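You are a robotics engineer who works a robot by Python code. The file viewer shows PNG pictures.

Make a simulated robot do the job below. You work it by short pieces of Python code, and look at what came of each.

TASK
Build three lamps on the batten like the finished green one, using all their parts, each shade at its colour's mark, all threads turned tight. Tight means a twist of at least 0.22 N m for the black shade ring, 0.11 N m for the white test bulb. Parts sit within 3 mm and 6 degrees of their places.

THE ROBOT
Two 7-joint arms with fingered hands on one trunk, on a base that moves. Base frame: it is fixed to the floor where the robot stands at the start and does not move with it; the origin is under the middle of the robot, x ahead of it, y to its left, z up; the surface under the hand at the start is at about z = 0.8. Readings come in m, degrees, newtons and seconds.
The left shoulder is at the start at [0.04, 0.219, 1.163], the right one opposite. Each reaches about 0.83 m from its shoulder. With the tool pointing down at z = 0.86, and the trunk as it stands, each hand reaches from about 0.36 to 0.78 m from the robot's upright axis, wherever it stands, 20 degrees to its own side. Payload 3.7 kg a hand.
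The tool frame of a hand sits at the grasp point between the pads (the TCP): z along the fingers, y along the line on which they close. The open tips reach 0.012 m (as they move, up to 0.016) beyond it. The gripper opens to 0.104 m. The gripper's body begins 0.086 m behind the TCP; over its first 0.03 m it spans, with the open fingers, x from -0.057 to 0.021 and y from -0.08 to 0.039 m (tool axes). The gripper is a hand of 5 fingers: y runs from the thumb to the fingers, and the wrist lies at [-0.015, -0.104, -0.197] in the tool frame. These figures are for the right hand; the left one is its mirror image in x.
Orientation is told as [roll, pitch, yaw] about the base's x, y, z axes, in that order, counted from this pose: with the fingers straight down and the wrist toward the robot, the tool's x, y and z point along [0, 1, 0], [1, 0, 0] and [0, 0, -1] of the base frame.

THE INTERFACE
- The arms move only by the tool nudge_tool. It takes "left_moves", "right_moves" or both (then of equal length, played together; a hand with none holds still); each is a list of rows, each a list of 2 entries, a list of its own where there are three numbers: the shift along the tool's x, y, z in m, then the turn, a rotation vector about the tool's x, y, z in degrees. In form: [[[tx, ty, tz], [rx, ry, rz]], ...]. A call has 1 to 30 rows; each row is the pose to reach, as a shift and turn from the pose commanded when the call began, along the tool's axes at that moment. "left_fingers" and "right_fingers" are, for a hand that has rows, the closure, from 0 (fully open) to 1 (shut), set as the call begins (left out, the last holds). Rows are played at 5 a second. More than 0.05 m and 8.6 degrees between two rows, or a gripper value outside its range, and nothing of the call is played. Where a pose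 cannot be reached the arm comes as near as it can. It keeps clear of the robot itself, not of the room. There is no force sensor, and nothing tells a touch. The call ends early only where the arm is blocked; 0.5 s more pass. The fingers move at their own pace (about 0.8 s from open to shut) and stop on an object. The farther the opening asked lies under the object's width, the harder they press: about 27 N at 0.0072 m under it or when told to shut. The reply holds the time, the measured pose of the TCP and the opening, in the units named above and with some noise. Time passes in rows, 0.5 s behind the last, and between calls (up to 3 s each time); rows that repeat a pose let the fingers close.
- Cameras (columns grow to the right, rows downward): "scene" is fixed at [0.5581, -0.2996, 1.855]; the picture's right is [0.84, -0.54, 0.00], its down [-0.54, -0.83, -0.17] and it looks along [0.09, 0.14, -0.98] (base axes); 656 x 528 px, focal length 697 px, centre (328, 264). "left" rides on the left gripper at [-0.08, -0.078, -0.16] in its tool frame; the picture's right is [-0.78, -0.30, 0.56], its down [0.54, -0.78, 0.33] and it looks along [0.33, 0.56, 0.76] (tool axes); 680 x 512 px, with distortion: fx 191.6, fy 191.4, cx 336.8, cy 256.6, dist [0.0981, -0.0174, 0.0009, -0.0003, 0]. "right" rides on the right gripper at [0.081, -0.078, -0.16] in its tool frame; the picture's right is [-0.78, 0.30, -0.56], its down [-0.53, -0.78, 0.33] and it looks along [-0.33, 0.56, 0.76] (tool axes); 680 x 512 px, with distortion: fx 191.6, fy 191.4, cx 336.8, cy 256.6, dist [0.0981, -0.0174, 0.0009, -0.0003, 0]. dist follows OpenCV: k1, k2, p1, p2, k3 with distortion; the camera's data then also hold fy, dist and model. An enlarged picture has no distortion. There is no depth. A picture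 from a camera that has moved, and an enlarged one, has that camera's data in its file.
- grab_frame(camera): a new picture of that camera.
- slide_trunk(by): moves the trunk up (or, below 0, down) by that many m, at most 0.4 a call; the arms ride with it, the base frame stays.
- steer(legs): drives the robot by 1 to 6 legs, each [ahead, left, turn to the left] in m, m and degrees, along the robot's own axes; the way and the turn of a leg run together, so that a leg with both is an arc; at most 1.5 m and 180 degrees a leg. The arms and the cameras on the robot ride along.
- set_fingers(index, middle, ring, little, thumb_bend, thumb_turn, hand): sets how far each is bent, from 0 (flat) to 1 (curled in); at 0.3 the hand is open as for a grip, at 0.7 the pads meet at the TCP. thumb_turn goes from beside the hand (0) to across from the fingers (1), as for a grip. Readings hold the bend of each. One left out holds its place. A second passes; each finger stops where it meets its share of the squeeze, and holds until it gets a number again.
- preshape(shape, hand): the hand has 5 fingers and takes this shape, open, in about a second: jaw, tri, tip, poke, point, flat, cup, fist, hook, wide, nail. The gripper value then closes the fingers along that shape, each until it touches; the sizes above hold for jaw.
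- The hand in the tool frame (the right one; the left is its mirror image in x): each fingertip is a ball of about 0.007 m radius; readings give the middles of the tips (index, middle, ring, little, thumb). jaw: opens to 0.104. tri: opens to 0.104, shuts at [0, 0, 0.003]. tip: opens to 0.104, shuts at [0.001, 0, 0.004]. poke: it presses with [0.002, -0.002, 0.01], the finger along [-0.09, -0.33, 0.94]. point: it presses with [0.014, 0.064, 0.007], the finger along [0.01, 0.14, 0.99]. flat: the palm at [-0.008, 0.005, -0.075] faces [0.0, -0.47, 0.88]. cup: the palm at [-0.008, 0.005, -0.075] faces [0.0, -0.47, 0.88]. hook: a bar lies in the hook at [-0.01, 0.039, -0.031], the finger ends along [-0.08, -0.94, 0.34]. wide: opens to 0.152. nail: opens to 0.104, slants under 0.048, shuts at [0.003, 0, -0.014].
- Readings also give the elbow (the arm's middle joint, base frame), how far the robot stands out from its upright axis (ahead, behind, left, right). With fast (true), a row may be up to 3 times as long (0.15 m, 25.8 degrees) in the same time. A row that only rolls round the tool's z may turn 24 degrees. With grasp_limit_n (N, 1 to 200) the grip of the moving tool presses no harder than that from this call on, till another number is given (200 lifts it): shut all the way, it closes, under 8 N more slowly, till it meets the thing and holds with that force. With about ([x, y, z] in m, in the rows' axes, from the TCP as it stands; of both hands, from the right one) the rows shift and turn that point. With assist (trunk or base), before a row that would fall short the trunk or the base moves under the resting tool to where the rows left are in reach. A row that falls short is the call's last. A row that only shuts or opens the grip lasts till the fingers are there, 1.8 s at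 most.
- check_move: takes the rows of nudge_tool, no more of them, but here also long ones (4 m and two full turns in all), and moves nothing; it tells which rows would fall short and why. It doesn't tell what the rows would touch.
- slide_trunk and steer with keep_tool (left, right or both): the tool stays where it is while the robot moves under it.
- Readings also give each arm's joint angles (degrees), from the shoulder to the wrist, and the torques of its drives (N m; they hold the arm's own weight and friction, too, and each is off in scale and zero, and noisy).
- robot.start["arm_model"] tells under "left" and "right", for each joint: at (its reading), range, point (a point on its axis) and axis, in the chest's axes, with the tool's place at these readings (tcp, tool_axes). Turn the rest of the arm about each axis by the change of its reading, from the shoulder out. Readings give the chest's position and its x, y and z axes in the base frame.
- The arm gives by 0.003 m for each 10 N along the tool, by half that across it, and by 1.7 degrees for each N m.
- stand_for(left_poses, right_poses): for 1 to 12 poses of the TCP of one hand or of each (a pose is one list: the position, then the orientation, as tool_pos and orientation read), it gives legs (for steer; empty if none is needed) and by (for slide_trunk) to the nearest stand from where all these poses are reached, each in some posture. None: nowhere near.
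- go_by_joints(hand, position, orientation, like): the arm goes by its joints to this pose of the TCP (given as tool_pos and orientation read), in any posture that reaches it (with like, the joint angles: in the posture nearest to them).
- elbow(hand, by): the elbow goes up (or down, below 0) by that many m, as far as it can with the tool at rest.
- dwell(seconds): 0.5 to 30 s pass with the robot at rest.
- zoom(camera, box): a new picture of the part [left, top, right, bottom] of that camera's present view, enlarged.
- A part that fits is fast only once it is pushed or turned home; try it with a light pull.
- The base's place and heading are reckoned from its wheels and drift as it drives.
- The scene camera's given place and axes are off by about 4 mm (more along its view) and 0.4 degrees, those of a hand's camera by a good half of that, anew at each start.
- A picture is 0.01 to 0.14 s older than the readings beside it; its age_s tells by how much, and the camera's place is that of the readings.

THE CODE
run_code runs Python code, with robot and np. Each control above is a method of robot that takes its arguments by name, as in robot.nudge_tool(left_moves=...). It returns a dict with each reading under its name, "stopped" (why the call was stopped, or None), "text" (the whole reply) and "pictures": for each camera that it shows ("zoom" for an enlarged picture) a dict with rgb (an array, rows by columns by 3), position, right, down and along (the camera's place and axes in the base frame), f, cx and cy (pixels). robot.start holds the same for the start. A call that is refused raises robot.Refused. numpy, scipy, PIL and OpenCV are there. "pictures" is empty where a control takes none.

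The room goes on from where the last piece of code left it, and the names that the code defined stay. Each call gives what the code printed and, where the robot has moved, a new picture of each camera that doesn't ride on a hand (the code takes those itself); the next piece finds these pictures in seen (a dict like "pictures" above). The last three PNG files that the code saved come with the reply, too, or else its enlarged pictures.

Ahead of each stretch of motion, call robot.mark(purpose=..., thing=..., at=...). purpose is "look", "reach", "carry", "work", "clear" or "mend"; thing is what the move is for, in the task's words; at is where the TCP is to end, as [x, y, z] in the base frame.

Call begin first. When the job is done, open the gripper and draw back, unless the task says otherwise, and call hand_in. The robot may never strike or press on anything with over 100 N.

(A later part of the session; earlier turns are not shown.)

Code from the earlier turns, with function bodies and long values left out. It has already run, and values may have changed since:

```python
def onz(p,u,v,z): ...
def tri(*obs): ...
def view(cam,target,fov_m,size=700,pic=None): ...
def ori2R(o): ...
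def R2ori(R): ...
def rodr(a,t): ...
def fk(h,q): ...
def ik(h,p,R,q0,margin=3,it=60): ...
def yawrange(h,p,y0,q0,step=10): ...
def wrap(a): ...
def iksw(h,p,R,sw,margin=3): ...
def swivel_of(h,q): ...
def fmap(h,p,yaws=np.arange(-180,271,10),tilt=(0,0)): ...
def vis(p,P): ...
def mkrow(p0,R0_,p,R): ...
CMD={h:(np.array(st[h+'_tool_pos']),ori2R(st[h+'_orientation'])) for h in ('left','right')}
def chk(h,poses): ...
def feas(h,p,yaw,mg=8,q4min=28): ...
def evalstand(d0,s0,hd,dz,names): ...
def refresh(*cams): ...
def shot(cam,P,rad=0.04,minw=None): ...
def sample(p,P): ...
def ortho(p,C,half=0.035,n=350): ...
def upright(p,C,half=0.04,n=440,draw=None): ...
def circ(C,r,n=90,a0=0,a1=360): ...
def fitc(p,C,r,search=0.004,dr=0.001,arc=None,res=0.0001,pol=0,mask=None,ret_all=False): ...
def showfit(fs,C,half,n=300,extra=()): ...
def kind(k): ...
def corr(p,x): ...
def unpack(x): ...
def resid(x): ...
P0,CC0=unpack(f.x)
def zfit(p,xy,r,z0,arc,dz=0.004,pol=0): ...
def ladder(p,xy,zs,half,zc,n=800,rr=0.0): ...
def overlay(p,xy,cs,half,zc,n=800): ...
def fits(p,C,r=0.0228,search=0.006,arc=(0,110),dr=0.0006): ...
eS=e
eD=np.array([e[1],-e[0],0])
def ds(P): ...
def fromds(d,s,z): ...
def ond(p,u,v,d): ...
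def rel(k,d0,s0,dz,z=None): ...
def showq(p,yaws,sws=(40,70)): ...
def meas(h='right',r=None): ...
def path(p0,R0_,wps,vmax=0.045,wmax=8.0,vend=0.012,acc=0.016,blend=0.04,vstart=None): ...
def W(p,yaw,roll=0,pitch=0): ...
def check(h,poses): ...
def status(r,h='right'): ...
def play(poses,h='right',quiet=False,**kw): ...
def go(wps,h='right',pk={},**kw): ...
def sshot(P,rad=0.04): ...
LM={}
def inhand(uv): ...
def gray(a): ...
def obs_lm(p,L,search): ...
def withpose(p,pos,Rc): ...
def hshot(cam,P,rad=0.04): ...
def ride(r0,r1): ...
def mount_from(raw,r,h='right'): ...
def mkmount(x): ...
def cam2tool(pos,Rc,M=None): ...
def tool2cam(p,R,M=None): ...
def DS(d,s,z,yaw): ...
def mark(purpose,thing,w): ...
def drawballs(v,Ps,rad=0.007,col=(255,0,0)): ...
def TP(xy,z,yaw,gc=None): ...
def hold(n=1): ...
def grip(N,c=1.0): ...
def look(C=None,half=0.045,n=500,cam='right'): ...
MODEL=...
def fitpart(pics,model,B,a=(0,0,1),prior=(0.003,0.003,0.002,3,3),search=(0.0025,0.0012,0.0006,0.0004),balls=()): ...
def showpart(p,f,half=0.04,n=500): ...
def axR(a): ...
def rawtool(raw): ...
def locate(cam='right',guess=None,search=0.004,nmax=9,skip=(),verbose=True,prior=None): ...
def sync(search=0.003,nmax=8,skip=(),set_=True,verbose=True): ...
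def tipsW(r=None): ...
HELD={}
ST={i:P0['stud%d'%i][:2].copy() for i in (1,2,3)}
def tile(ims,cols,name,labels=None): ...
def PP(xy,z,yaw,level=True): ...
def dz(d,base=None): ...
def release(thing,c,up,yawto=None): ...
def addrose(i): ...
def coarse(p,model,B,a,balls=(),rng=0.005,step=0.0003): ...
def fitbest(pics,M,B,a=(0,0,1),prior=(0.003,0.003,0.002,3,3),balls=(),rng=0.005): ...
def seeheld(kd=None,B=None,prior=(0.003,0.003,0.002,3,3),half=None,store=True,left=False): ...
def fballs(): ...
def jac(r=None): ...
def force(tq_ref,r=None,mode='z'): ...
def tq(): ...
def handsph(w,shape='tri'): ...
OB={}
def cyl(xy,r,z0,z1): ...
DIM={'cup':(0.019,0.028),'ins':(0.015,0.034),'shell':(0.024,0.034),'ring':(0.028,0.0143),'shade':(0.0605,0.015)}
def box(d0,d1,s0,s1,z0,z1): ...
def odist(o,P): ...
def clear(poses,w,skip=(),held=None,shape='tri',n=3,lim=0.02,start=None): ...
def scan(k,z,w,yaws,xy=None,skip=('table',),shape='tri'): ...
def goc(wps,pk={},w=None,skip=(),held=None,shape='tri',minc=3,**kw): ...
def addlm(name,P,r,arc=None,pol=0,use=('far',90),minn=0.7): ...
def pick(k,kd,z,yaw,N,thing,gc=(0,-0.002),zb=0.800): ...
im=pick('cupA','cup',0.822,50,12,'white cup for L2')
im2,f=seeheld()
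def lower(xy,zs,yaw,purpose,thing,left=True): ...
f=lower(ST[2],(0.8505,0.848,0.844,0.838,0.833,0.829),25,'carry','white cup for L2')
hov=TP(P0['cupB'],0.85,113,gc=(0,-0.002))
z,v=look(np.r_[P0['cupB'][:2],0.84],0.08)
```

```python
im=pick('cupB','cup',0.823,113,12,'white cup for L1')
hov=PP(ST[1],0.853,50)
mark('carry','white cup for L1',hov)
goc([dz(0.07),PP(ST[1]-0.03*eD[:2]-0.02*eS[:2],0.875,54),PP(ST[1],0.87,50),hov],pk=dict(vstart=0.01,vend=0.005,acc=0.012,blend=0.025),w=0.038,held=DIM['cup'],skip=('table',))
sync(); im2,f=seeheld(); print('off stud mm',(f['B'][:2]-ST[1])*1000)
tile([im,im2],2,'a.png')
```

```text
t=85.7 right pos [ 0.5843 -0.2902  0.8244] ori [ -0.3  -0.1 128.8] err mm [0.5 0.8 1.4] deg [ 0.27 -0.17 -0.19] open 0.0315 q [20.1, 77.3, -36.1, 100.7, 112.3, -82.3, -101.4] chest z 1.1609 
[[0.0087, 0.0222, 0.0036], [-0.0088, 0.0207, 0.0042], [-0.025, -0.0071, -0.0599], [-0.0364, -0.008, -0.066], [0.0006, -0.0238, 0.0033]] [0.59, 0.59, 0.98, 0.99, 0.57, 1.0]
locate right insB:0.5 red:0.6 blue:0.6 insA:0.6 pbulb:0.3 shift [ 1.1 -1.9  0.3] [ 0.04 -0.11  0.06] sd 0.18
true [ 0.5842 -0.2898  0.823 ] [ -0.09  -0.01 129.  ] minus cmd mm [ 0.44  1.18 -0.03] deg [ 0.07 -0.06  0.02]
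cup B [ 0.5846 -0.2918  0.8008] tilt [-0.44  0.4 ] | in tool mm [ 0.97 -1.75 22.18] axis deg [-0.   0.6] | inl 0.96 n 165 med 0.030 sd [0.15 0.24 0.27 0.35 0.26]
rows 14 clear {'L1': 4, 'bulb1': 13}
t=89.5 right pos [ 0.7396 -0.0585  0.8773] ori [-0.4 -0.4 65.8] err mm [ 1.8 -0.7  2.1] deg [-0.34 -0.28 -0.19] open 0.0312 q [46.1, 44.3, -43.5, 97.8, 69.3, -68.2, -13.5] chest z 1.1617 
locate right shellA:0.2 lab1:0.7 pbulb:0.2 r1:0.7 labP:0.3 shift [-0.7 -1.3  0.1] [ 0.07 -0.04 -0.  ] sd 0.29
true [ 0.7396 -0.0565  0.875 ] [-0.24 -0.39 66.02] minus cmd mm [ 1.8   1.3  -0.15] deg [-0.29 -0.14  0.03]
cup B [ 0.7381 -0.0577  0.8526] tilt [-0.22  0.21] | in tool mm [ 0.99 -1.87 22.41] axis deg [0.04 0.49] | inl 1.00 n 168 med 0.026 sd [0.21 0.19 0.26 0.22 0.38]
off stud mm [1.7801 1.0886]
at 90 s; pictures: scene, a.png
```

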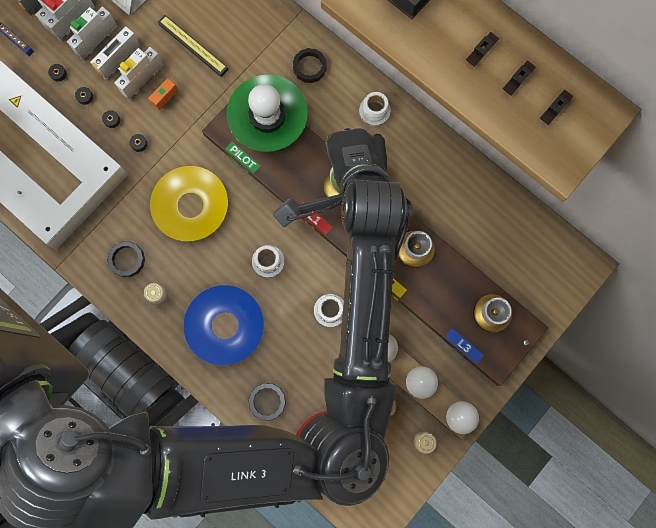

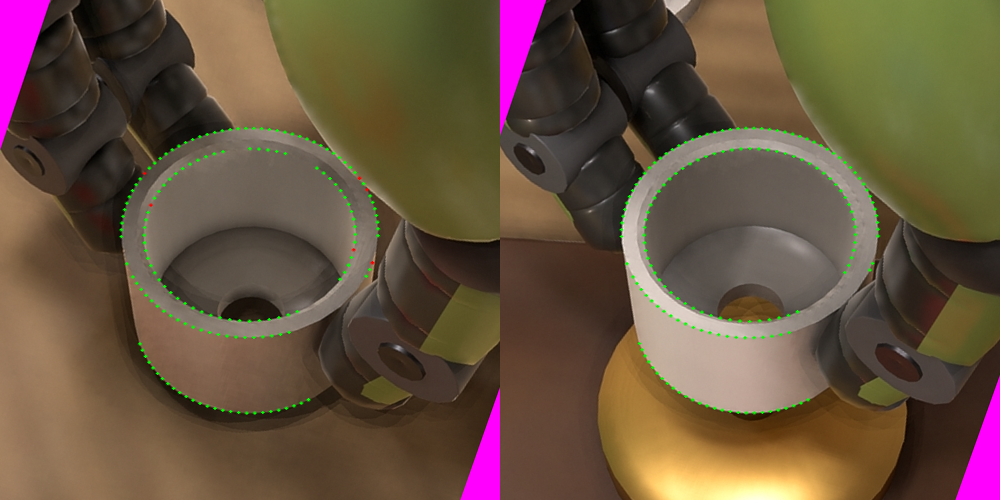

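```python
f=lower(ST[1],(0.8505,0.848,0.844,0.838,0.833,0.829),50,'carry','white cup for L1')
OB['L1'].append(cyl(ST[1],0.019,0.83,0.86))
scan('insB',0.832,0.046,range(-60,140,15)); scan('insC',0.832,0.046,range(-60,140,15)); scan('insA',0.832,0.046,range(0,170,20))
```

```text
t=91.1 right pos [ 0.7371 -0.0599  0.8536] ori [ 0.  -0.5 65.8] err mm [-0.9 -2.2  2.2] deg [-0.01 -0.04 -0.19] open 0.0312 q [43.8, 44.1, -43.9, 96.6, 68.7, -65.6, -15.0] chest z 1.1618 
Fz 2.8 | F(robot axes) [ 0.1 -0.3  2.9]
locate right shellA:0.3 lab1:0.7 pbulb:0.6 r1:1.3 labP:0.7 shift [ 0.6 -2.4  0.9] [ 0.03 -0.05  0.03] sd 0.25
true [ 0.7375 -0.0574  0.8538] [ 0.16 -0.49 66.03] minus cmd mm [-0.43  0.32  2.35] deg [0.05 0.11 0.04]
cup B [ 0.7359 -0.0586  0.8317] tilt [0.2  0.08] | in tool mm [ 0.89 -1.97 22.08] axis deg [0.01 0.65] | inl 0.99 n 166 med 0.029 sd [0.21 0.19 0.27 0.22 0.38]
off mm [-0.4179  0.2052]
insB -60 margin [11, 11, 11] q4 132 {'bulb2': 1, 'rack': 11, 'insC': 17, 'red': 19}
insB -45 margin [10, 10, 10] q4 133 {'bulb2': -11, 'rack': 7, 'red': 14, 'bulb3': 19}
insB -30 margin [12, 12, 12] q4 131 {'bulb2': -19, 'rack': 6, 'red': 10}
insB -15 margin [15, 15, 13] q4 128 {'bulb2': -19, 'rack': 5, 'red': 8}
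insB 0 margin [19, 19, 13] q4 124 {'bulb2': -22, 'rack': 6, 'red': 9, 'bulb1': 18}
insB 15 margin [25, 25, 14] q4 118 {'bulb2': -11, 'rack': 5, 'bulb1': 8, 'red': 10}
insB 30 margin [25, 30, 16] q4 113 {'bulb2': -4, 'bulb1': 2, 'rack': 6, 'red': 14}
insB 45 margin [18, 35, 21] q4 106 {'bulb2': -9, 'bulb1': -1, 'rack': 7, 'red': 20}
insB 60 margin [11, 27, 28] q4 101 {'bulb2': -9, 'bulb1': -2, 'rack': 11}
insB 75 margin [4, 19, 34] q4 95 {'bulb2': -4, 'bulb1': 6, 'rack': 16}
insB 90 margin [-2, 12, 26] q4 91 {'bulb2': -1, 'bulb1': 15, 'insC': 18}
insB 105 margin [-9, 4, 18] q4 87 {'bulb2': 5, 'bulb1': 9, 'red': 19}
insB 120 margin [-15, -1, 11] q4 86 {'bulb1': 9, 'bulb2': 10, 'red': 13, 'rack': 17}
insB 135 margin [-21, -7, 6] q4 85 {'bulb2': 1, 'red': 9, 'rack': 12, 'bulb1': 15}
insC -60 margin [20, 20, 20] q4 123 {'bulb3': 3, 'rack': 12}
insC -45 margin [21, 21, 16] q4 122 {'bulb3': -8, 'rack': 8}
insC -30 margin [24, 24, 13] q4 119 {'bulb3': -18, 'rack': 6}
insC -15 margin [28, 28, 12] q4 115 {'bulb3': -17, 'rack': 6}
insC 0 margin [33, 30, 12] q4 110 {'bulb3': -22, 'rack': 7}
insC 15 margin [29, 32, 14] q4 104 {'bulb3': -13, 'rack': 6, 'bulb2': 10}
insC 30 margin [23, 36, 18] q4 97 {'bulb3': -3, 'bulb2': 4, 'rack': 6}
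insC 45 margin [16, 30, 24] q4 90 {'bulb3': -8, 'bulb2': 2, 'rack': 8}
insC 60 margin [8, 22, 32] q4 84 {'bulb3': -9, 'bulb2': 0, 'rack': 12, 'insB': 17}
insC 75 margin [1, 14, 27] q4 78 {'bulb3': -4, 'bulb2': 8, 'insB': 15, 'rack': 17}
insC 90 margin [-5, 6, 19] q4 73 {'bulb3': -1, 'insB': 14, 'bulb2': 18}
insC 105 margin [-11, 0, 11] q4 70 {'bulb3': 4, 'bulb2': 12, 'insB': 13}
insC 120 margin [-17, -5, 5] q4 68 {'bulb2': 12, 'bulb3': 12, 'insB': 17, 'rack': 18}
insC 135 margin [-21, -10, 0] q4 69 {'bulb3': 3, 'rack': 13, 'bulb2': 17}
insA 0 margin [-7, -8, -7] q4 151 {}
insA 20 margin [-10, -10, -10] q4 154 {}
insA 40 margin [-10, -10, -10] q4 154 {'ringA': 17}
insA 60 margin [-7, -7, -7] q4 151 {'ringA': 13}
insA 80 margin [-2, -2, -2] q4 146 {'ringA': 14}
insA 100 margin [3, 3, 3] q4 140 {'ringA': 13, 'blue': 18}
insA 120 margin [9, 9, 9] q4 134 {'ringA': 15, 'blue': 18}
insA 140 margin [8, 15, 15] q4 128 {}
insA 160 margin [0, 18, 20] q4 123 {}
at 91 s; pictures: scene, a.png
```

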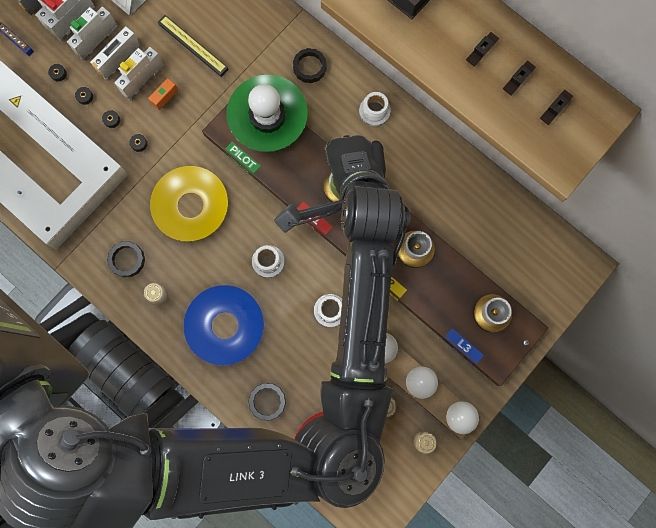

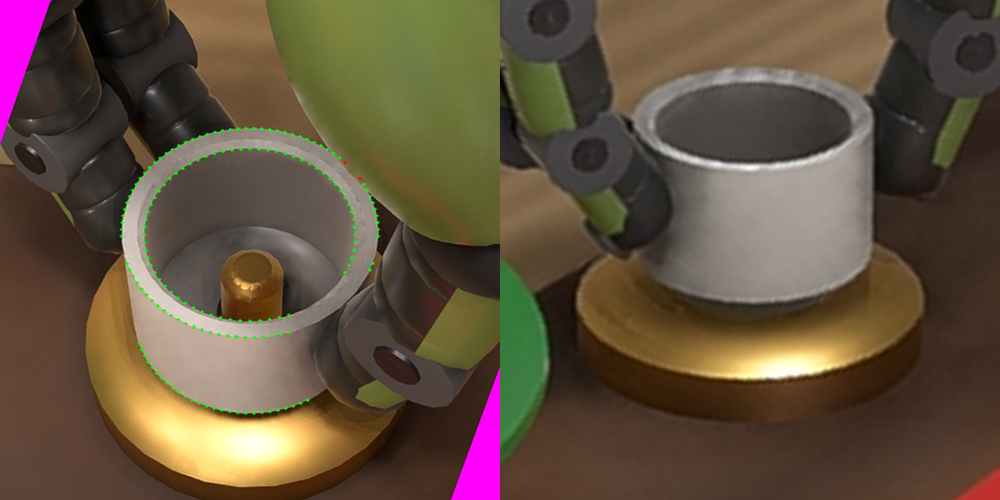

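```python
z=hshot('right',f['B']+[0,0,0.014],0.03)
print('floor edge',zfit(z,f['B'],0.0157,0.840,('far',50),0.003)[:2],'stud top',zfit(z,ST[1],0.003,0.849,('far',170),0.002)[:2])
ims=[overlay(z,f['B'],[(0.0157,0.840),(0.003,0.849)],0.025,0.846,600)]
for k,c in (('insB','left'),('insA','right')):
    zz=hshot(c,P0[k]-[0,0,0.017],0.03); ims.append(overlay(zz,P0[k],[(0.011,0.8342),(0.015,0.832),(0.015,0.802)],0.025,0.817,600))
tile(ims,3,'a.png')
scan('insB',0.830,0.046,range(-90,-60,5)); scan('insC',0.830,0.046,range(-90,-60,5))
```

```text
floor edge (np.float64(0.8376), np.float64(0.0)) stud top (np.float64(0.8484), np.float64(0.0))
insB -90 margin [-6, -3, 4] q4 126 {'insC': 13}
insB -85 margin [-2, 0, 6] q4 127 {'insC': 12, 'rack': 20}
insB -80 margin [0, 2, 9] q4 129 {'insC': 12, 'bulb2': 17, 'rack': 17}
insB -75 margin [4, 6, 12] q4 130 {'insC': 12, 'bulb2': 13, 'rack': 15}
insB -70 margin [7, 10, 12] q4 131 {'bulb2': 9, 'insC': 13, 'rack': 13}
insB -65 margin [11, 11, 11] q4 132 {'bulb2': 5, 'rack': 11, 'insC': 15}
insC -90 margin [3, 6, 13] q4 118 {'insB': 18}
insC -85 margin [6, 9, 16] q4 119 {'insB': 18}
insC -80 margin [10, 13, 20] q4 120 {'rack': 18, 'insB': 19, 'bulb3': 19}
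insC -75 margin [13, 16, 22] q4 121 {'bulb3': 15, 'rack': 16, 'insB': 20}
insC -70 margin [16, 20, 21] q4 122 {'bulb3': 11, 'rack': 14}
insC -65 margin [19, 21, 21] q4 122 {'bulb3': 7, 'rack': 12}
at 91 s; pictures: a.png
```

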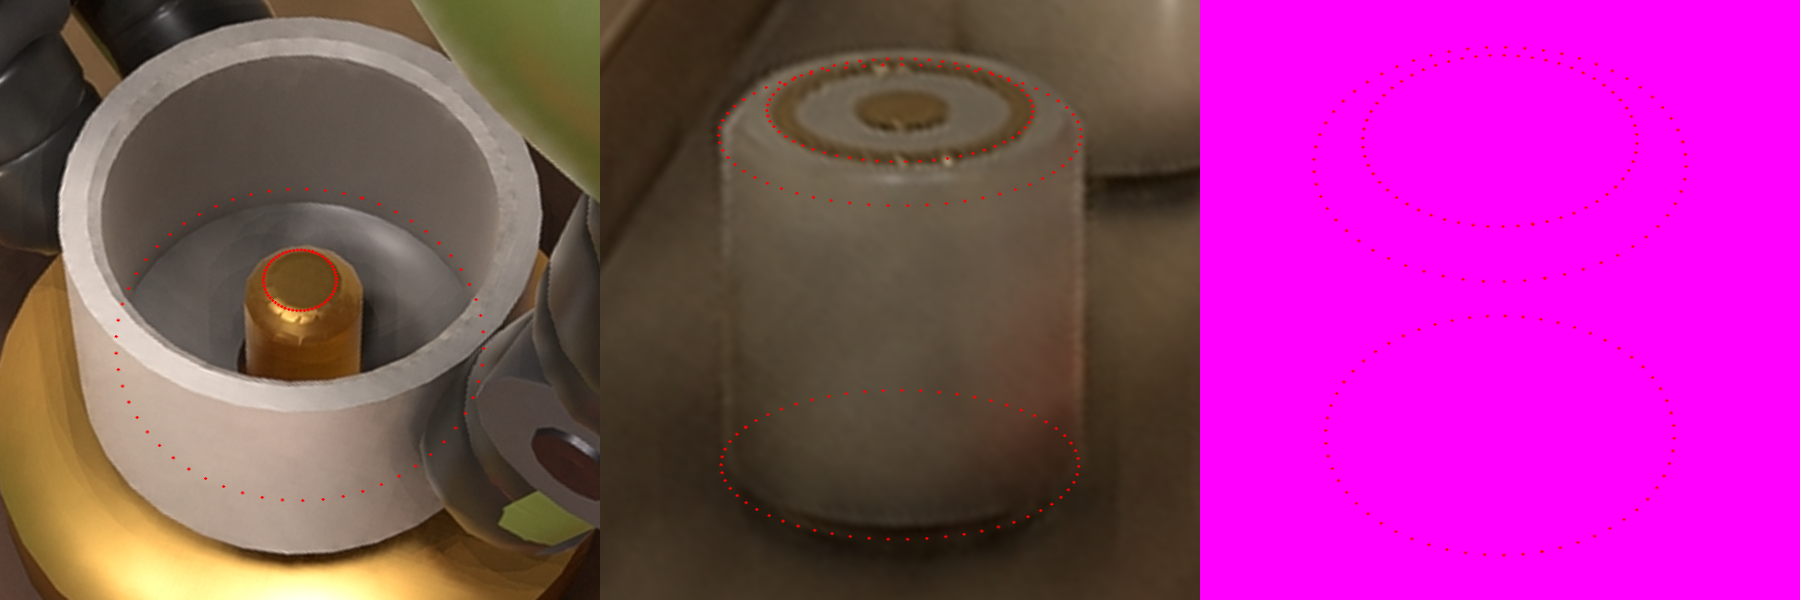

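```python
release('white cup on L1',0.56,0.04)
hov=TP(P0['insB'],0.853,-72,gc=(0,-0.002))
mark('reach','ceramic insert for L2',hov)
goc([DS(0.59,-0.38,0.925,-15),TP(P0['insB'],0.915,-68),hov],pk=dict(vend=0.006,acc=0.014,blend=0.03),w=0.046)
sync()
z,v=look(np.r_[P0['insB'][:2],0.82],0.04)
MODEL['ins']=[(0.011,0.0342,None,180,0),(0.004,0.0342,None,180,0),(0.009,0.0342,None,180,0),(0.015,0.003,'near',70,0)]
f=fitbest(z,MODEL['ins'],np.r_[P0['insB'][:2],0.8],balls=fballs()); print(f['B']-np.r_[P0['insB'][:2],0.8],f['tilt'],f['inl'],f['med'],f['sd'])
tile([showpart(z,f,0.035,600),look(np.r_[P0['insB'][:2],0.86],0.08,600,'left')[1]['rgb']],2,'a.png')
```

```text
rows 19 clear {'bulb2': 10, 'insB': 12}
t=98.1 right pos [ 0.6097 -0.3728  0.8529] ori [  0.1   0.2 -56.1] err mm [-0.5 -1.2 -0.1] deg [ 0.22  0.03 -0.09] open 0.046 q [8.1, 91.0, -35.8, 132.5, 39.2, -88.5, 124.0] chest z 1.1647 
locate right bulb1:0.4 bulb2:0.2 shellB:0.1 insB:0.2 bulb3:0.1 lab3:0.1 screwR:0.1 shift [-0.6 -1.9 -0.6] [ 0.12 -0.01 -0.01] sd 0.21
true [ 0.6117 -0.3743  0.8523] [  0.11   0.24 -55.9 ] minus cmd mm [ 1.55 -2.73 -0.73] deg [0.26 0.04 0.11]
[-0.0001 -0.0005 -0.0006] [0.1372 0.2498] 0.9869281045751634 0.04227681957259979 [0.0001 0.0002 0.0005 0.2302 0.2351]
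at 98 s; pictures: scene, a.png
```

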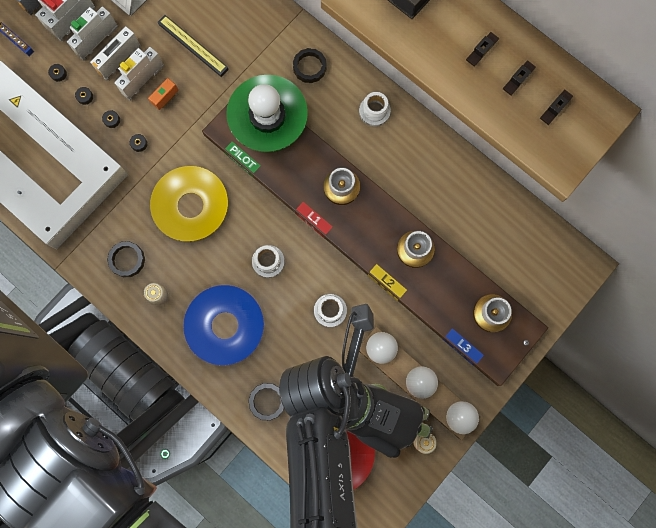

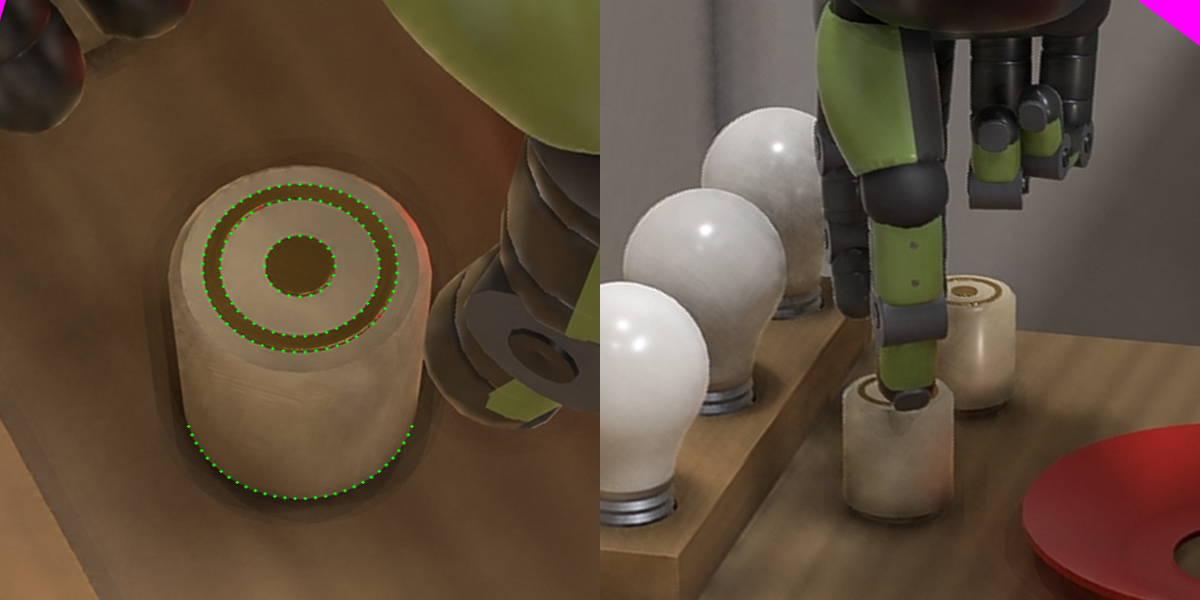

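```python
refresh('scene'); CUP={}
for i in (1,2,3):
    q=fitc(sshot(np.r_[ST[i],0.86]),np.r_[ST[i],0.860],0.019,0.002,0,pol=-1); CUP[i]=q['c'][:2]; print(i,(CUP[i]-ST[i])*1000,q['n'],q['rms'])
im=pick('insB','ins',0.8325,-72,12,'ceramic insert for L2')
hov=PP(ST[2],0.864,-10)
mark('carry','ceramic insert for L2',hov)
goc([dz(0.085),PP(fromds(0.58,-0.46,0),0.897,-45),PP(ST[2]-0.02*eD[:2],0.888,-13),PP(ST[2],0.882,-10),hov],pk=dict(vstart=0.012,vend=0.005,acc=0.012,blend=0.025),w=0.030,held=DIM['ins'],skip=('table',))
sync(); im2,f=seeheld(); print('off stud mm',(f['B'][:2]-ST[2])*1000)
tile([im,im2],2,'a.png')
```

```text
1 [-0.4284  0.1561] 71 3.5476682743402975e-05
2 [0.3779 0.5492] 71 3.6457927796396826e-05
3 [ 0.0352 -0.2747] 70 3.859495207540635e-05
t=100.4 right pos [ 0.6084 -0.3697  0.8337] ori [  0.1   0.2 -56.1] err mm [-1.8  1.9  1.2] deg [ 0.22  0.03 -0.09] open 0.025 q [6.9, 87.7, -37.0, 131.4, 35.6, -89.2, 124.6] chest z 1.1647 
[[0.0092, 0.0175, 0.0038], [-0.0091, 0.0167, 0.0035], [-0.0244, -0.0065, -0.0581], [-0.0355, -0.0081, -0.0643], [-0.0003, -0.0209, 0.0033]] [0.61, 0.62, 0.97, 0.97, 0.6, 1.0]
locate right bulb1:0.3 bulb2:0.3 bulb3:0.3 lab3:0.2 screwR:0.3 shift [ 0.1 -1.6  0.6] [-0.04  0.05 -0.13] sd 0.26
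true [ 0.6095 -0.3703  0.8335] [  0.16   0.21 -55.91] minus cmd mm [-0.67  1.24  1.03] deg [ 0.26 -0.02  0.11]
ins B [ 0.6088 -0.3695  0.7996] tilt [-0.44  0.56] | in tool mm [-0.23 -1.02 33.89] axis deg [ 0.12 -0.92] | inl 0.99 n 142 med 0.037 sd [0.16 0.25 0.44 0.28 0.27]
rows 14 clear {'L2': 4, 'bulb2': 9, 'bulb1': 12, 'rack': 17, 'insC': 18}
t=104.5 right pos [ 0.7761 -0.2014  0.8986] ori [0.  1.  5.4] err mm [-2.4 -0.8  0.7] deg [-0.13  0.07 -0.58] open 0.0232 q [39.1, 56.7, -36.0, 107.9, 42.3, -78.9, 45.2] chest z 1.1628 
locate right lab1:0.6 r2:1.6 lab2:0.2 shellC:0.4 lab3:0.4 shift [-0.2 -0.8  0.3] [ 0.02 -0.07 -0.05] sd 0.32
true [ 0.7778 -0.2001  0.898 ] [0.12 0.89 5.78] minus cmd mm [-0.72  0.57  0.12] deg [ 0.   -0.03 -0.21]
ins B [ 0.7762 -0.2007  0.8637] tilt [0.77 0.48] | in tool mm [-0.57 -1.18 34.36] axis deg [ 0.52 -0.07] | inl 0.97 n 143 med 0.036 sd [0.23 0.19 0.45 0.29 0.26]
off stud mm [-0.8331  0.2193]
at 104 s; pictures: scene, a.png
```

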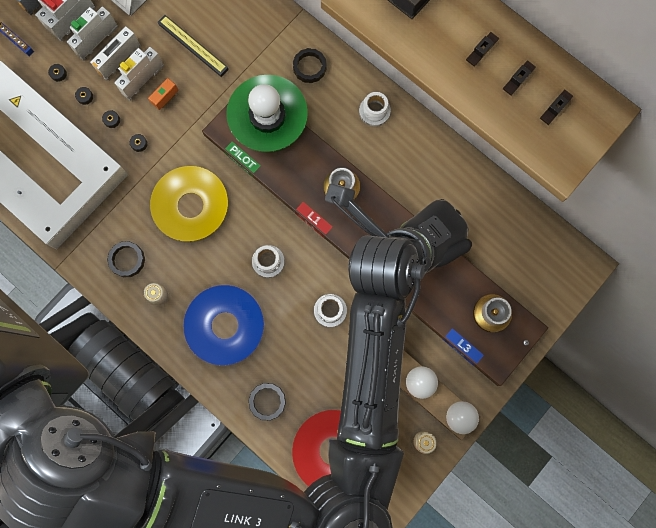

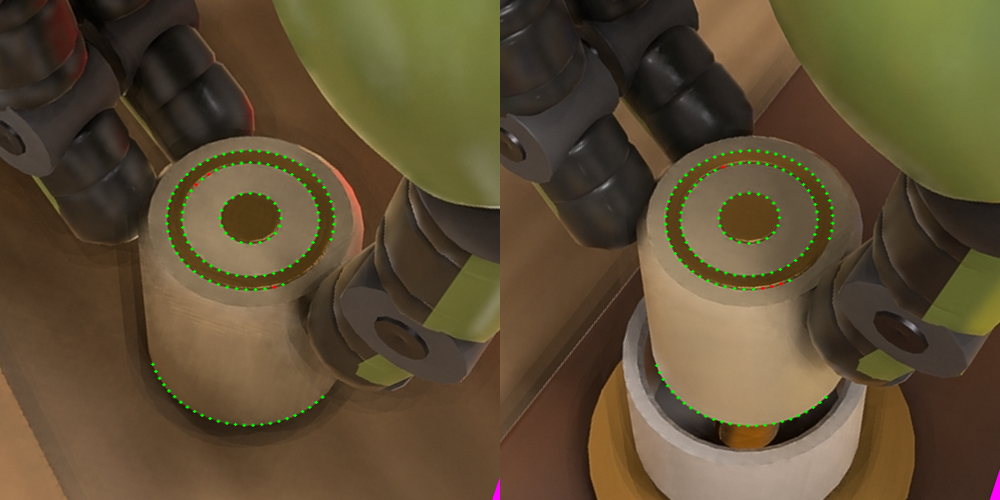

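```python
xy=(ST[2]+CUP[2])/2; tqf=tq()
f=lower(xy,(0.861,0.857,0.852,0.848,0.844,0.840),-10,'carry','ceramic insert for L2')
```

```text
t=106.0 right pos [ 0.7778 -0.2009  0.8739] ori [0.5 0.2 6. ] err mm [-0.6 -0.6 -0.5] deg [-0.03  0.13  0.01] open 0.0232 q [35.7, 56.7, -36.5, 107.0, 39.9, -74.4, 45.6] chest z 1.1628 
Fz -0.3 | F(robot axes) [-0.9 -0.7  0.4]
locate right lab1:0.4 lab2:0.2 shellC:0.3 lab3:0.3 shift [-0.5 -1.8 -0.7] [-0.02 -0.04 -0.1 ] sd 0.28
true [ 0.7783 -0.2002  0.8733] [0.49 0.16 6.27] minus cmd mm [-0.08  0.11 -1.11] deg [-0.04  0.08  0.28]
ins B [ 0.777  -0.2014  0.8389] tilt [0.28 1.4 ] | in tool mm [-1.31 -1.34 34.34] axis deg [1.84 0.27] | inl 0.95 n 120 med 0.042 sd [0.78 0.52 0.75 0.82 0.55]
off mm [-0.201  -0.6702]
at 106 s; pictures: scene, a.png
```

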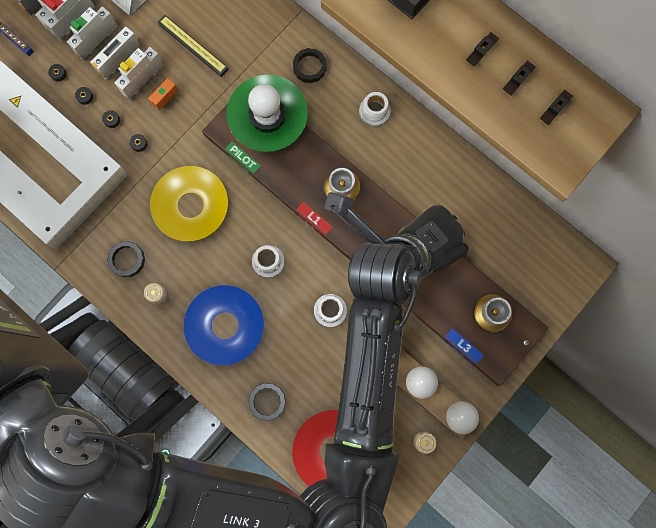

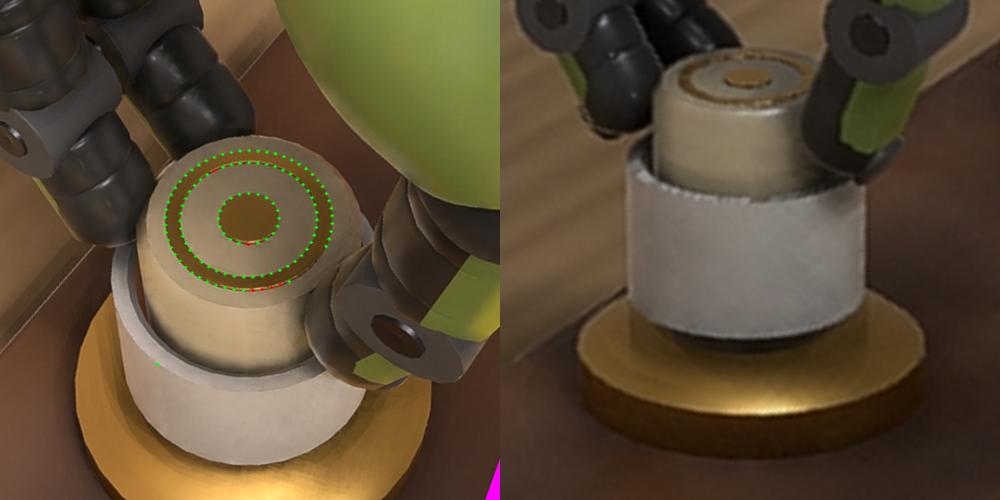

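```python
def topz(i,cam='right',r=0.011,z0=0.872,arc=('far',175)):
    z=hshot(cam,np.r_[ST[i],z0],0.03); return zfit(z,ST[i],r,z0,arc,0.004 if cam=='right' else 0.008)[:2]
base=CMD['right']; MODEL['insT']=MODEL['ins'][:3]
mark('work','ceramic insert in L2',dz(-0.010))
play([dz(-0.003),dz(-0.007),dz(-0.010)]); print(force(tqf)); sync(set_=False); print('top',topz(2),topz(2,'left'))
ims=[look(np.r_[ST[2],0.86],0.04,450)[1]['rgb'],look(np.r_[ST[2],0.86],0.04,450,'left')[1]['rgb']]
play([dz(-0.003,base),dz(0.003,base)]); print(force(tqf)); sync(set_=False); print('top',topz(2),topz(2,'left'))
ims+=[look(np.r_[ST[2],0.86],0.04,450)[1]['rgb'],look(np.r_[ST[2],0.86],0.04,450,'left')[1]['rgb']]
tile(ims,4,'a.png')
```

```text
t=107.1 right pos [ 0.7776 -0.2001  0.8716] ori [ 0.4 -0.5  6. ] err mm [-0.8  0.2  7.2] deg [-0.06 -0.58  0.01] open 0.0235 q [35.1, 56.6, -36.5, 106.9, 39.0, -73.4, 45.8] chest z 1.1641 
Fz 7.9 | F(robot axes) [ 2.3 -1.2  6.3]
locate right lab1:0.4 lab2:0.3 r2:1.1 shellC:0.4 lab3:0.1 shift [ 0.  -1.9  0.4] [ 0.08 -0.03 -0.08] sd 0.27
true [ 0.7789 -0.1998  0.8702] [ 0.51 -0.41  6.29] minus cmd mm [0.56 0.55 5.84] deg [ 0.04 -0.48  0.3 ]
top (np.float64(0.8706), np.float64(0.5)) (np.float64(0.8704), np.float64(0.7))
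t=108.0 right pos [ 0.7766 -0.1993  0.8775] ori [0.5 0.1 6.1] err mm [-1.8  1.   0.1] deg [-0.02  0.03  0.11] open 0.024 q [36.1, 56.7, -36.2, 107.3, 40.2, -75.0, 45.5] chest z 1.1632 
Fz -0.9 | F(robot axes) [-0.9 -0.9 -0.2]
locate right lab1:0.1 lab2:0.2 r2:0.4 shellC:0.1 lab3:0.2 shift [-0.4 -0.5  0.8] [ 0.15 -0.09 -0.06] sd 0.29
true [ 0.7784 -0.1997  0.8775] [0.52 0.15 6.3 ] minus cmd mm [-0.01  0.6   0.12] deg [-0.01  0.08  0.31]
top (np.float64(0.8774), np.float64(0.7)) (np.float64(0.8701), np.float64(4.7))
at 108 s; pictures: scene, a.png
```

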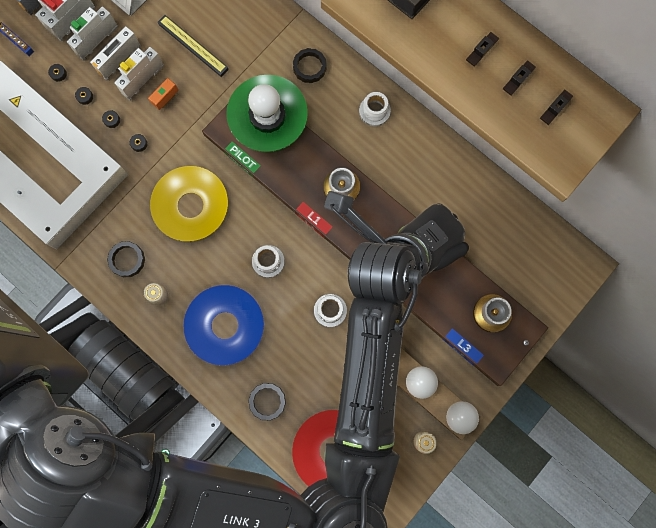

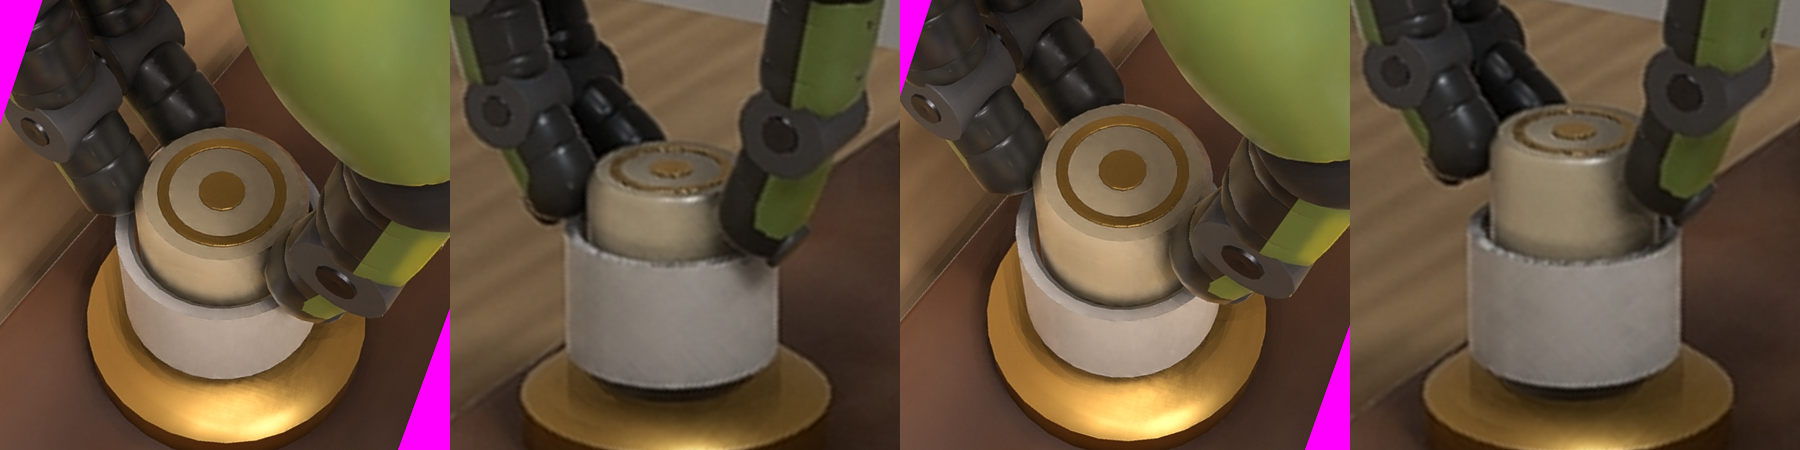

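```python
mark('carry','ceramic insert in L2',dz(-0.0035,base))
play([dz(-0.001,base),dz(-0.0035,base)],quiet=True)
release('ceramic insert in L2',0.58,0.017); sync(); print('top',topz(2),topz(2,'left'))
z=hshot('right',np.r_[ST[2],0.86],0.035); zl=hshot('left',np.r_[ST[2],0.86],0.035)
f=fitbest([z,zl],MODEL['insT'],np.r_[ST[2],0.836],prior=(0.001,0.001,0.002,2,2),rng=0.002); print(f['B'][2],(f['B'][:2]-ST[2])*1000,f['tilt'],f['inl'])
tile([showpart(z,f,0.04),showpart(zl,f,0.04)],2,'a.png')
```

```text
locate right lab1:0.3 lab2:0.2 shellC:0.2 lab3:0.3 shift [-0.6 -0.6 -0.2] [-0.02 -0.08 -0.03] sd 0.31
true [ 0.7781 -0.1993  0.8875] [0.52 0.12 6.28] minus cmd mm [-0.32  0.97 -0.33] deg [-0.01  0.05  0.3 ]
top (np.float64(0.871), np.float64(0.2)) (np.float64(0.871), np.float64(0.1))
0.8366375417810057 [0.5193 0.0607] [-0.5338  0.028 ] 0.9789029535864979
at 111 s; pictures: scene, a.png
```

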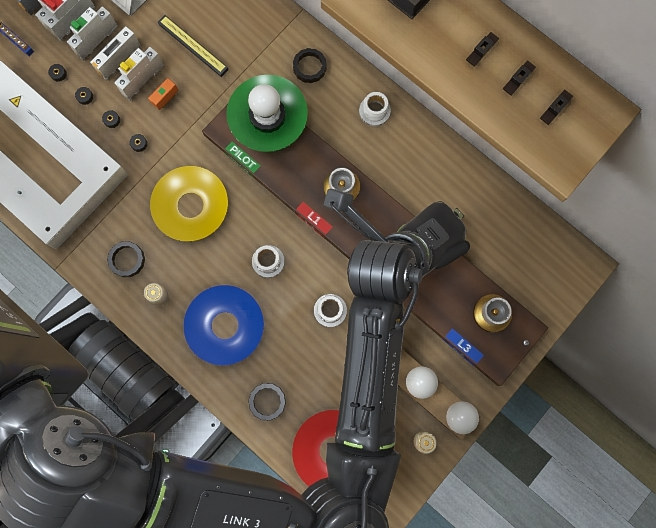

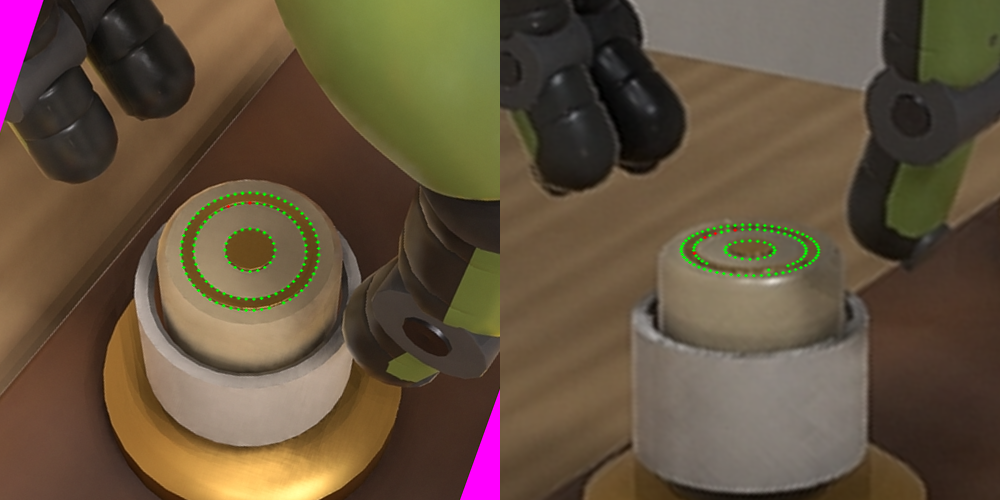

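```python
OB['L2'].append(cyl(ST[2],0.015,0.83,0.871)); LM['i2']=dict(t='c',P=np.r_[f['B'][:2],f['B'][2]+0.0342],r=0.011,pol=0,arc=None)
hov=TP(P0['insC'],0.853,-73,gc=(0,-0.0015))
mark('reach','ceramic insert for L3',hov)
goc([DS(0.66,-0.44,0.922,-20),TP(P0['insC'],0.915,-70),hov],pk=dict(vend=0.006,acc=0.014,blend=0.03),w=0.046)
sync()
im=pick('insC','ins',0.8325,-73,12,'ceramic insert for L3',gc=(0,-0.0015))
hov=PP(ST[3],0.864,-10)
mark('carry','ceramic insert for L3',hov)
goc([dz(0.09),PP(fromds(0.59,-0.575,0),0.90,-42),PP(ST[3]-0.02*eD[:2],0.888,-13),PP(ST[3],0.882,-10),hov],pk=dict(vstart=0.012,vend=0.005,acc=0.012,blend=0.025),w=0.030,held=DIM['ins'],skip=('table',))
sync(); im2,f=seeheld(); print('off stud mm',(f['B'][:2]-ST[3])*1000)
tile([im,im2],2,'a.png')
```

```text
rows 12 clear {'L2': 11, 'insC': 12, 'bulb3': 13}
t=114.0 right pos [ 0.6268 -0.4445  0.8529] ori [  0.1   0.2 -57.4] err mm [-3.   0.5 -0.1] deg [ 0.22  0.02 -0.39] open 0.0439 q [12.7, 102.4, -46.5, 124.1, 42.8, -70.5, 121.8] chest z 1.1633 
locate right bulb2:0.5 bulb1:0.3 bulb3:0.2 insC:0.2 lab3:0.3 screwR:0.2 shift [ 0.2 -1.   0.8] [ 0.04 -0.01 -0.1 ] sd 0.23
true [ 0.6284 -0.4458  0.8533] [  0.17   0.06 -57.22] minus cmd mm [-1.4  -0.83  0.29] deg [ 0.14 -0.11 -0.21]
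t=116.4 right pos [ 0.6282 -0.4441  0.8333] ori [ -0.3  -0.1 -57.4] err mm [-1.6  0.9  0.8] deg [-0.25  0.2  -0.39] open 0.0253 q [11.6, 98.7, -46.9, 122.1, 39.7, -71.4, 122.1] chest z 1.1633 
[[0.0097, 0.0186, 0.0037], [-0.0085, 0.0166, 0.0035], [-0.0252, -0.0073, -0.0557], [-0.0352, -0.0083, -0.0616], [-0.0003, -0.022, 0.0034]] [0.62, 0.62, 0.95, 0.96, 0.59, 1.0]
locate right bulb2:0.6 bulb3:0.2 lab3:0.4 screwR:0.2 shift [ 0.5 -1.6  0.6] [ 0.01 -0.04 -0.01] sd 0.25
true [ 0.63   -0.4453  0.8334] [ -0.3   -0.18 -57.17] minus cmd mm [ 0.2  -0.31  0.95] deg [-0.31  0.15 -0.15]
ins B [ 0.6282 -0.4437  0.7997] tilt [0.52 0.53] | in tool mm [-0.4  -2.44 33.78] axis deg [0.43 0.02] | inl 0.98 n 143 med 0.035 sd [0.16 0.25 0.43 0.28 0.27]
rows 14 clear {'L3': 4, 'bulb3': 11, 'rack': 18}
t=120.1 right pos [ 0.8198 -0.3438  0.8983] ori [-0.1  0.1  5.8] err mm [-0.4 -1.   0.5] deg [-0.54  0.06 -0.19] open 0.0221 q [30.8, 67.6, -24.7, 91.4, 57.1, -63.6, 23.0] chest z 1.1629 
locate right i2:1.7 lab2:1.6 lab3:0.5 shift [ 1.  -0.9 -0. ] [-0.08 -0.46  0.23] sd 0.53
true [ 0.8216 -0.3431  0.8975] [0.39 0.25 5.95] minus cmd mm [ 1.35 -0.36 -0.31] deg [-0.06  0.26 -0.04]
ins B [ 0.8196 -0.3433  0.8634] tilt [ 1.27 -1.09] | in tool mm [-0.14 -1.77 34.08] axis deg [-0.83  0.9 ] | inl 0.94 n 142 med 0.035 sd [0.21 0.19 0.45 0.29 0.26]
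off stud mm [ 1.8386 -0.0589]
at 120 s; pictures: scene, a.png
```

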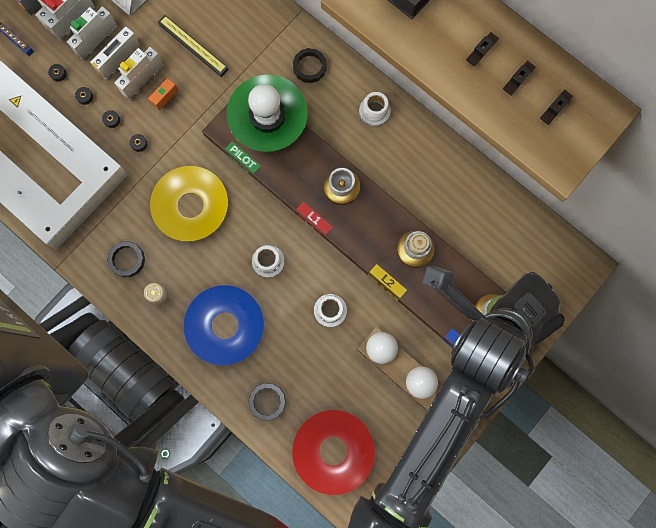

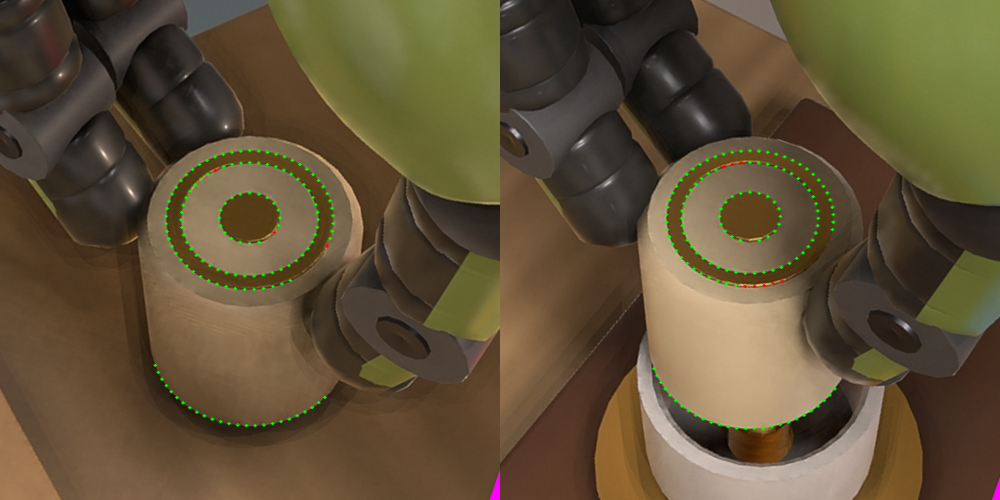

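```python
refresh('scene'); old=LM.pop('i2'); z=sshot(np.r_[ST[2],0.871])
for nm,r_,zz in (('ins ring',0.011,0.871),('ins dot',0.004,0.871),('cup',0.019,0.860),('rose',0.028,0.828)):
    q=fitc(z,np.r_[ST[2],zz],r_,0.0015,0,arc=None if nm!='rose' else ('near',120)); print(nm,(q['c'][:2]-ST[2])*1000,q['n'],q['rms'])
print((old['P'][:2]-ST[2])*1000)
sync(); im2,f=seeheld(); print('off stud mm',(f['B'][:2]-ST[3])*1000)
z=hshot('right',np.r_[ST[3],0.86],0.04); q=fitc(z,np.r_[ST[3],0.860],0.019,0.002,0,arc=('near',80)); print('cup seen',(q['c'][:2]-CUP[3])*1000,q['n'],q['rms'])
```

```text
ins ring [0.0742 0.3975] 62 3.55006319201304e-05
ins dot [0.0914 0.4129] 60 4.2096671725988273e-05
cup [0.1576 0.6083] 68 3.811134428222785e-05
rose [-0.3533 -0.0726] 48 5.212427458192249e-05
[0.5193 0.0607]
locate right lab2:0.2 lab3:0.1 shift [-0.7 -1.  -1.1] [ 0.01 -0.07  0.07] sd 0.5
true [ 0.8212 -0.3424  0.8982] [0.03 0.02 5.99] minus cmd mm [-0.36  0.71  0.71] deg [-0.33 -0.27  0.04]
ins B [ 0.8194 -0.3427  0.8641] tilt [ 1.04 -0.74] | in tool mm [-0.13 -1.78 34.08] axis deg [-0.82  0.94] | inl 0.93 n 142 med 0.034 sd [0.22 0.19 0.45 0.29 0.26]
off stud mm [1.6182 0.4532]
cup seen [-0.0154 -0.1789] 42 6.199486102225591e-05
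at 120 s; pictures: 740_zoom.png, 741_zoom.png, 742_zoom.png
```

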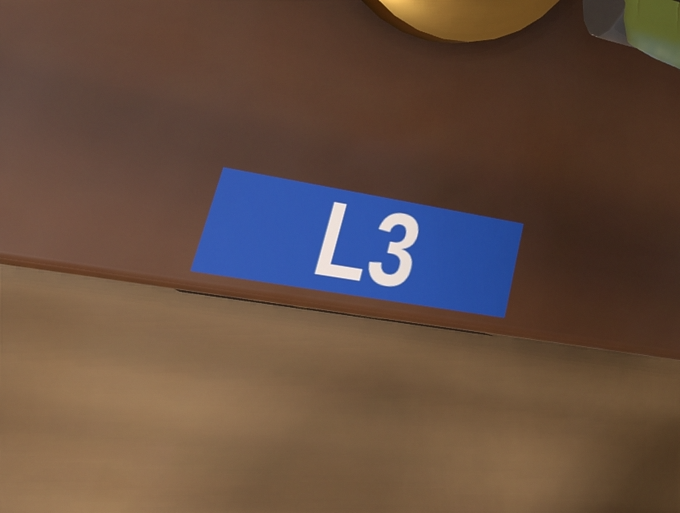

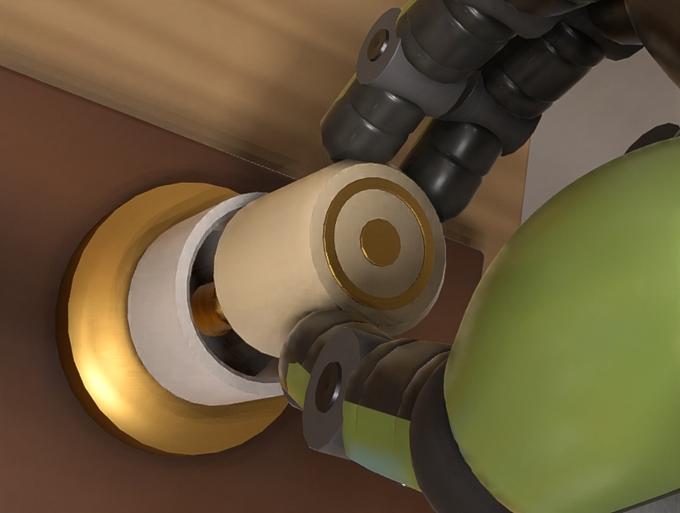

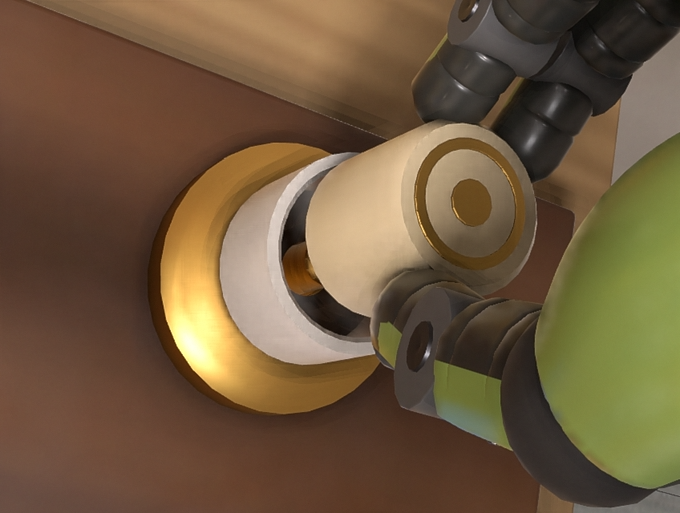

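```python
HELD['kind']='insT'
f=lower((ST[3]+CUP[3])/2,(0.8615,0.858,0.853,0.848,0.843,0.839,0.8355),-10,'carry','ceramic insert for L3')
print(topz(3),topz(3,'left'))
scan('shellB',0.83,0.056,range(-45,110,15)); scan('shellC',0.83,0.054,range(-70,0,10))
```

```text
t=121.9 right pos [ 0.8173 -0.3436  0.8709] ori [-0.7 -0.7  5.8] err mm [-1.7 -1.   1.3] deg [ 0.09  0.25 -0.19] open 0.0221 q [26.9, 67.2, -25.2, 91.5, 54.3, -59.1, 24.7] chest z 1.1629 
Fz 1.9 | F(robot axes) [ 1.5 -0.6  0.8]
locate right lab2:0.1 lab3:0.3 shift [-0.8 -0.5  0.6] [ 0.08 -0.05 -0.01] sd 0.44
true [ 0.8189 -0.342   0.8713] [-0.71 -0.86  5.98] minus cmd mm [-0.06  0.63  1.66] deg [ 0.1   0.09 -0.01]
insT B [ 0.8178 -0.3433  0.8373] tilt [-0.17  1.09] | in tool mm [-0.82 -1.74 33.97] axis deg [0.39 0.8 ] | inl 0.93 n 114 med 0.042 sd [0.8  0.74 0.79 0.85 0.83]
off mm [-0.0054  0.0005]
(np.float64(0.8709), np.float64(0.3)) (np.float64(0.8723), np.float64(0.1))
shellB -45 margin [4, 6, 9] q4 134 {}
shellB -30 margin [7, 7, 7] q4 136 {'bulb1': 20}
shellB -15 margin [7, 7, 7] q4 136 {'bulb1': 19}
shellB 0 margin [8, 8, 8] q4 135 {}
shellB 15 margin [12, 12, 12] q4 131 {}
shellB 30 margin [16, 16, 16] q4 127 {}
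shellB 45 margin [22, 22, 22] q4 121 {}
shellB 60 margin [23, 27, 27] q4 116 {}
shellB 75 margin [17, 33, 33] q4 110 {}
shellB 90 margin [10, 26, 39] q4 104 {}
shellB 105 margin [3, 19, 34] q4 99 {}
shellC -70 margin [15, 17, 19] q4 27 {'wall': -18}
shellC -60 margin [20, 23, 26] q4 41 {'wall': 2}
shellC -50 margin [24, 25, 30] q4 50 {'wall': 8}
shellC -40 margin [27, 29, 34] q4 57 {'wall': 3}
shellC -30 margin [30, 34, 39] q4 62 {'wall': -1}
shellC -20 margin [33, 39, 42] q4 65 {'wall': -3}
shellC -10 margin [35, 42, 45] q4 67 {'wall': -5}
at 122 s; pictures: scene, a.png
```

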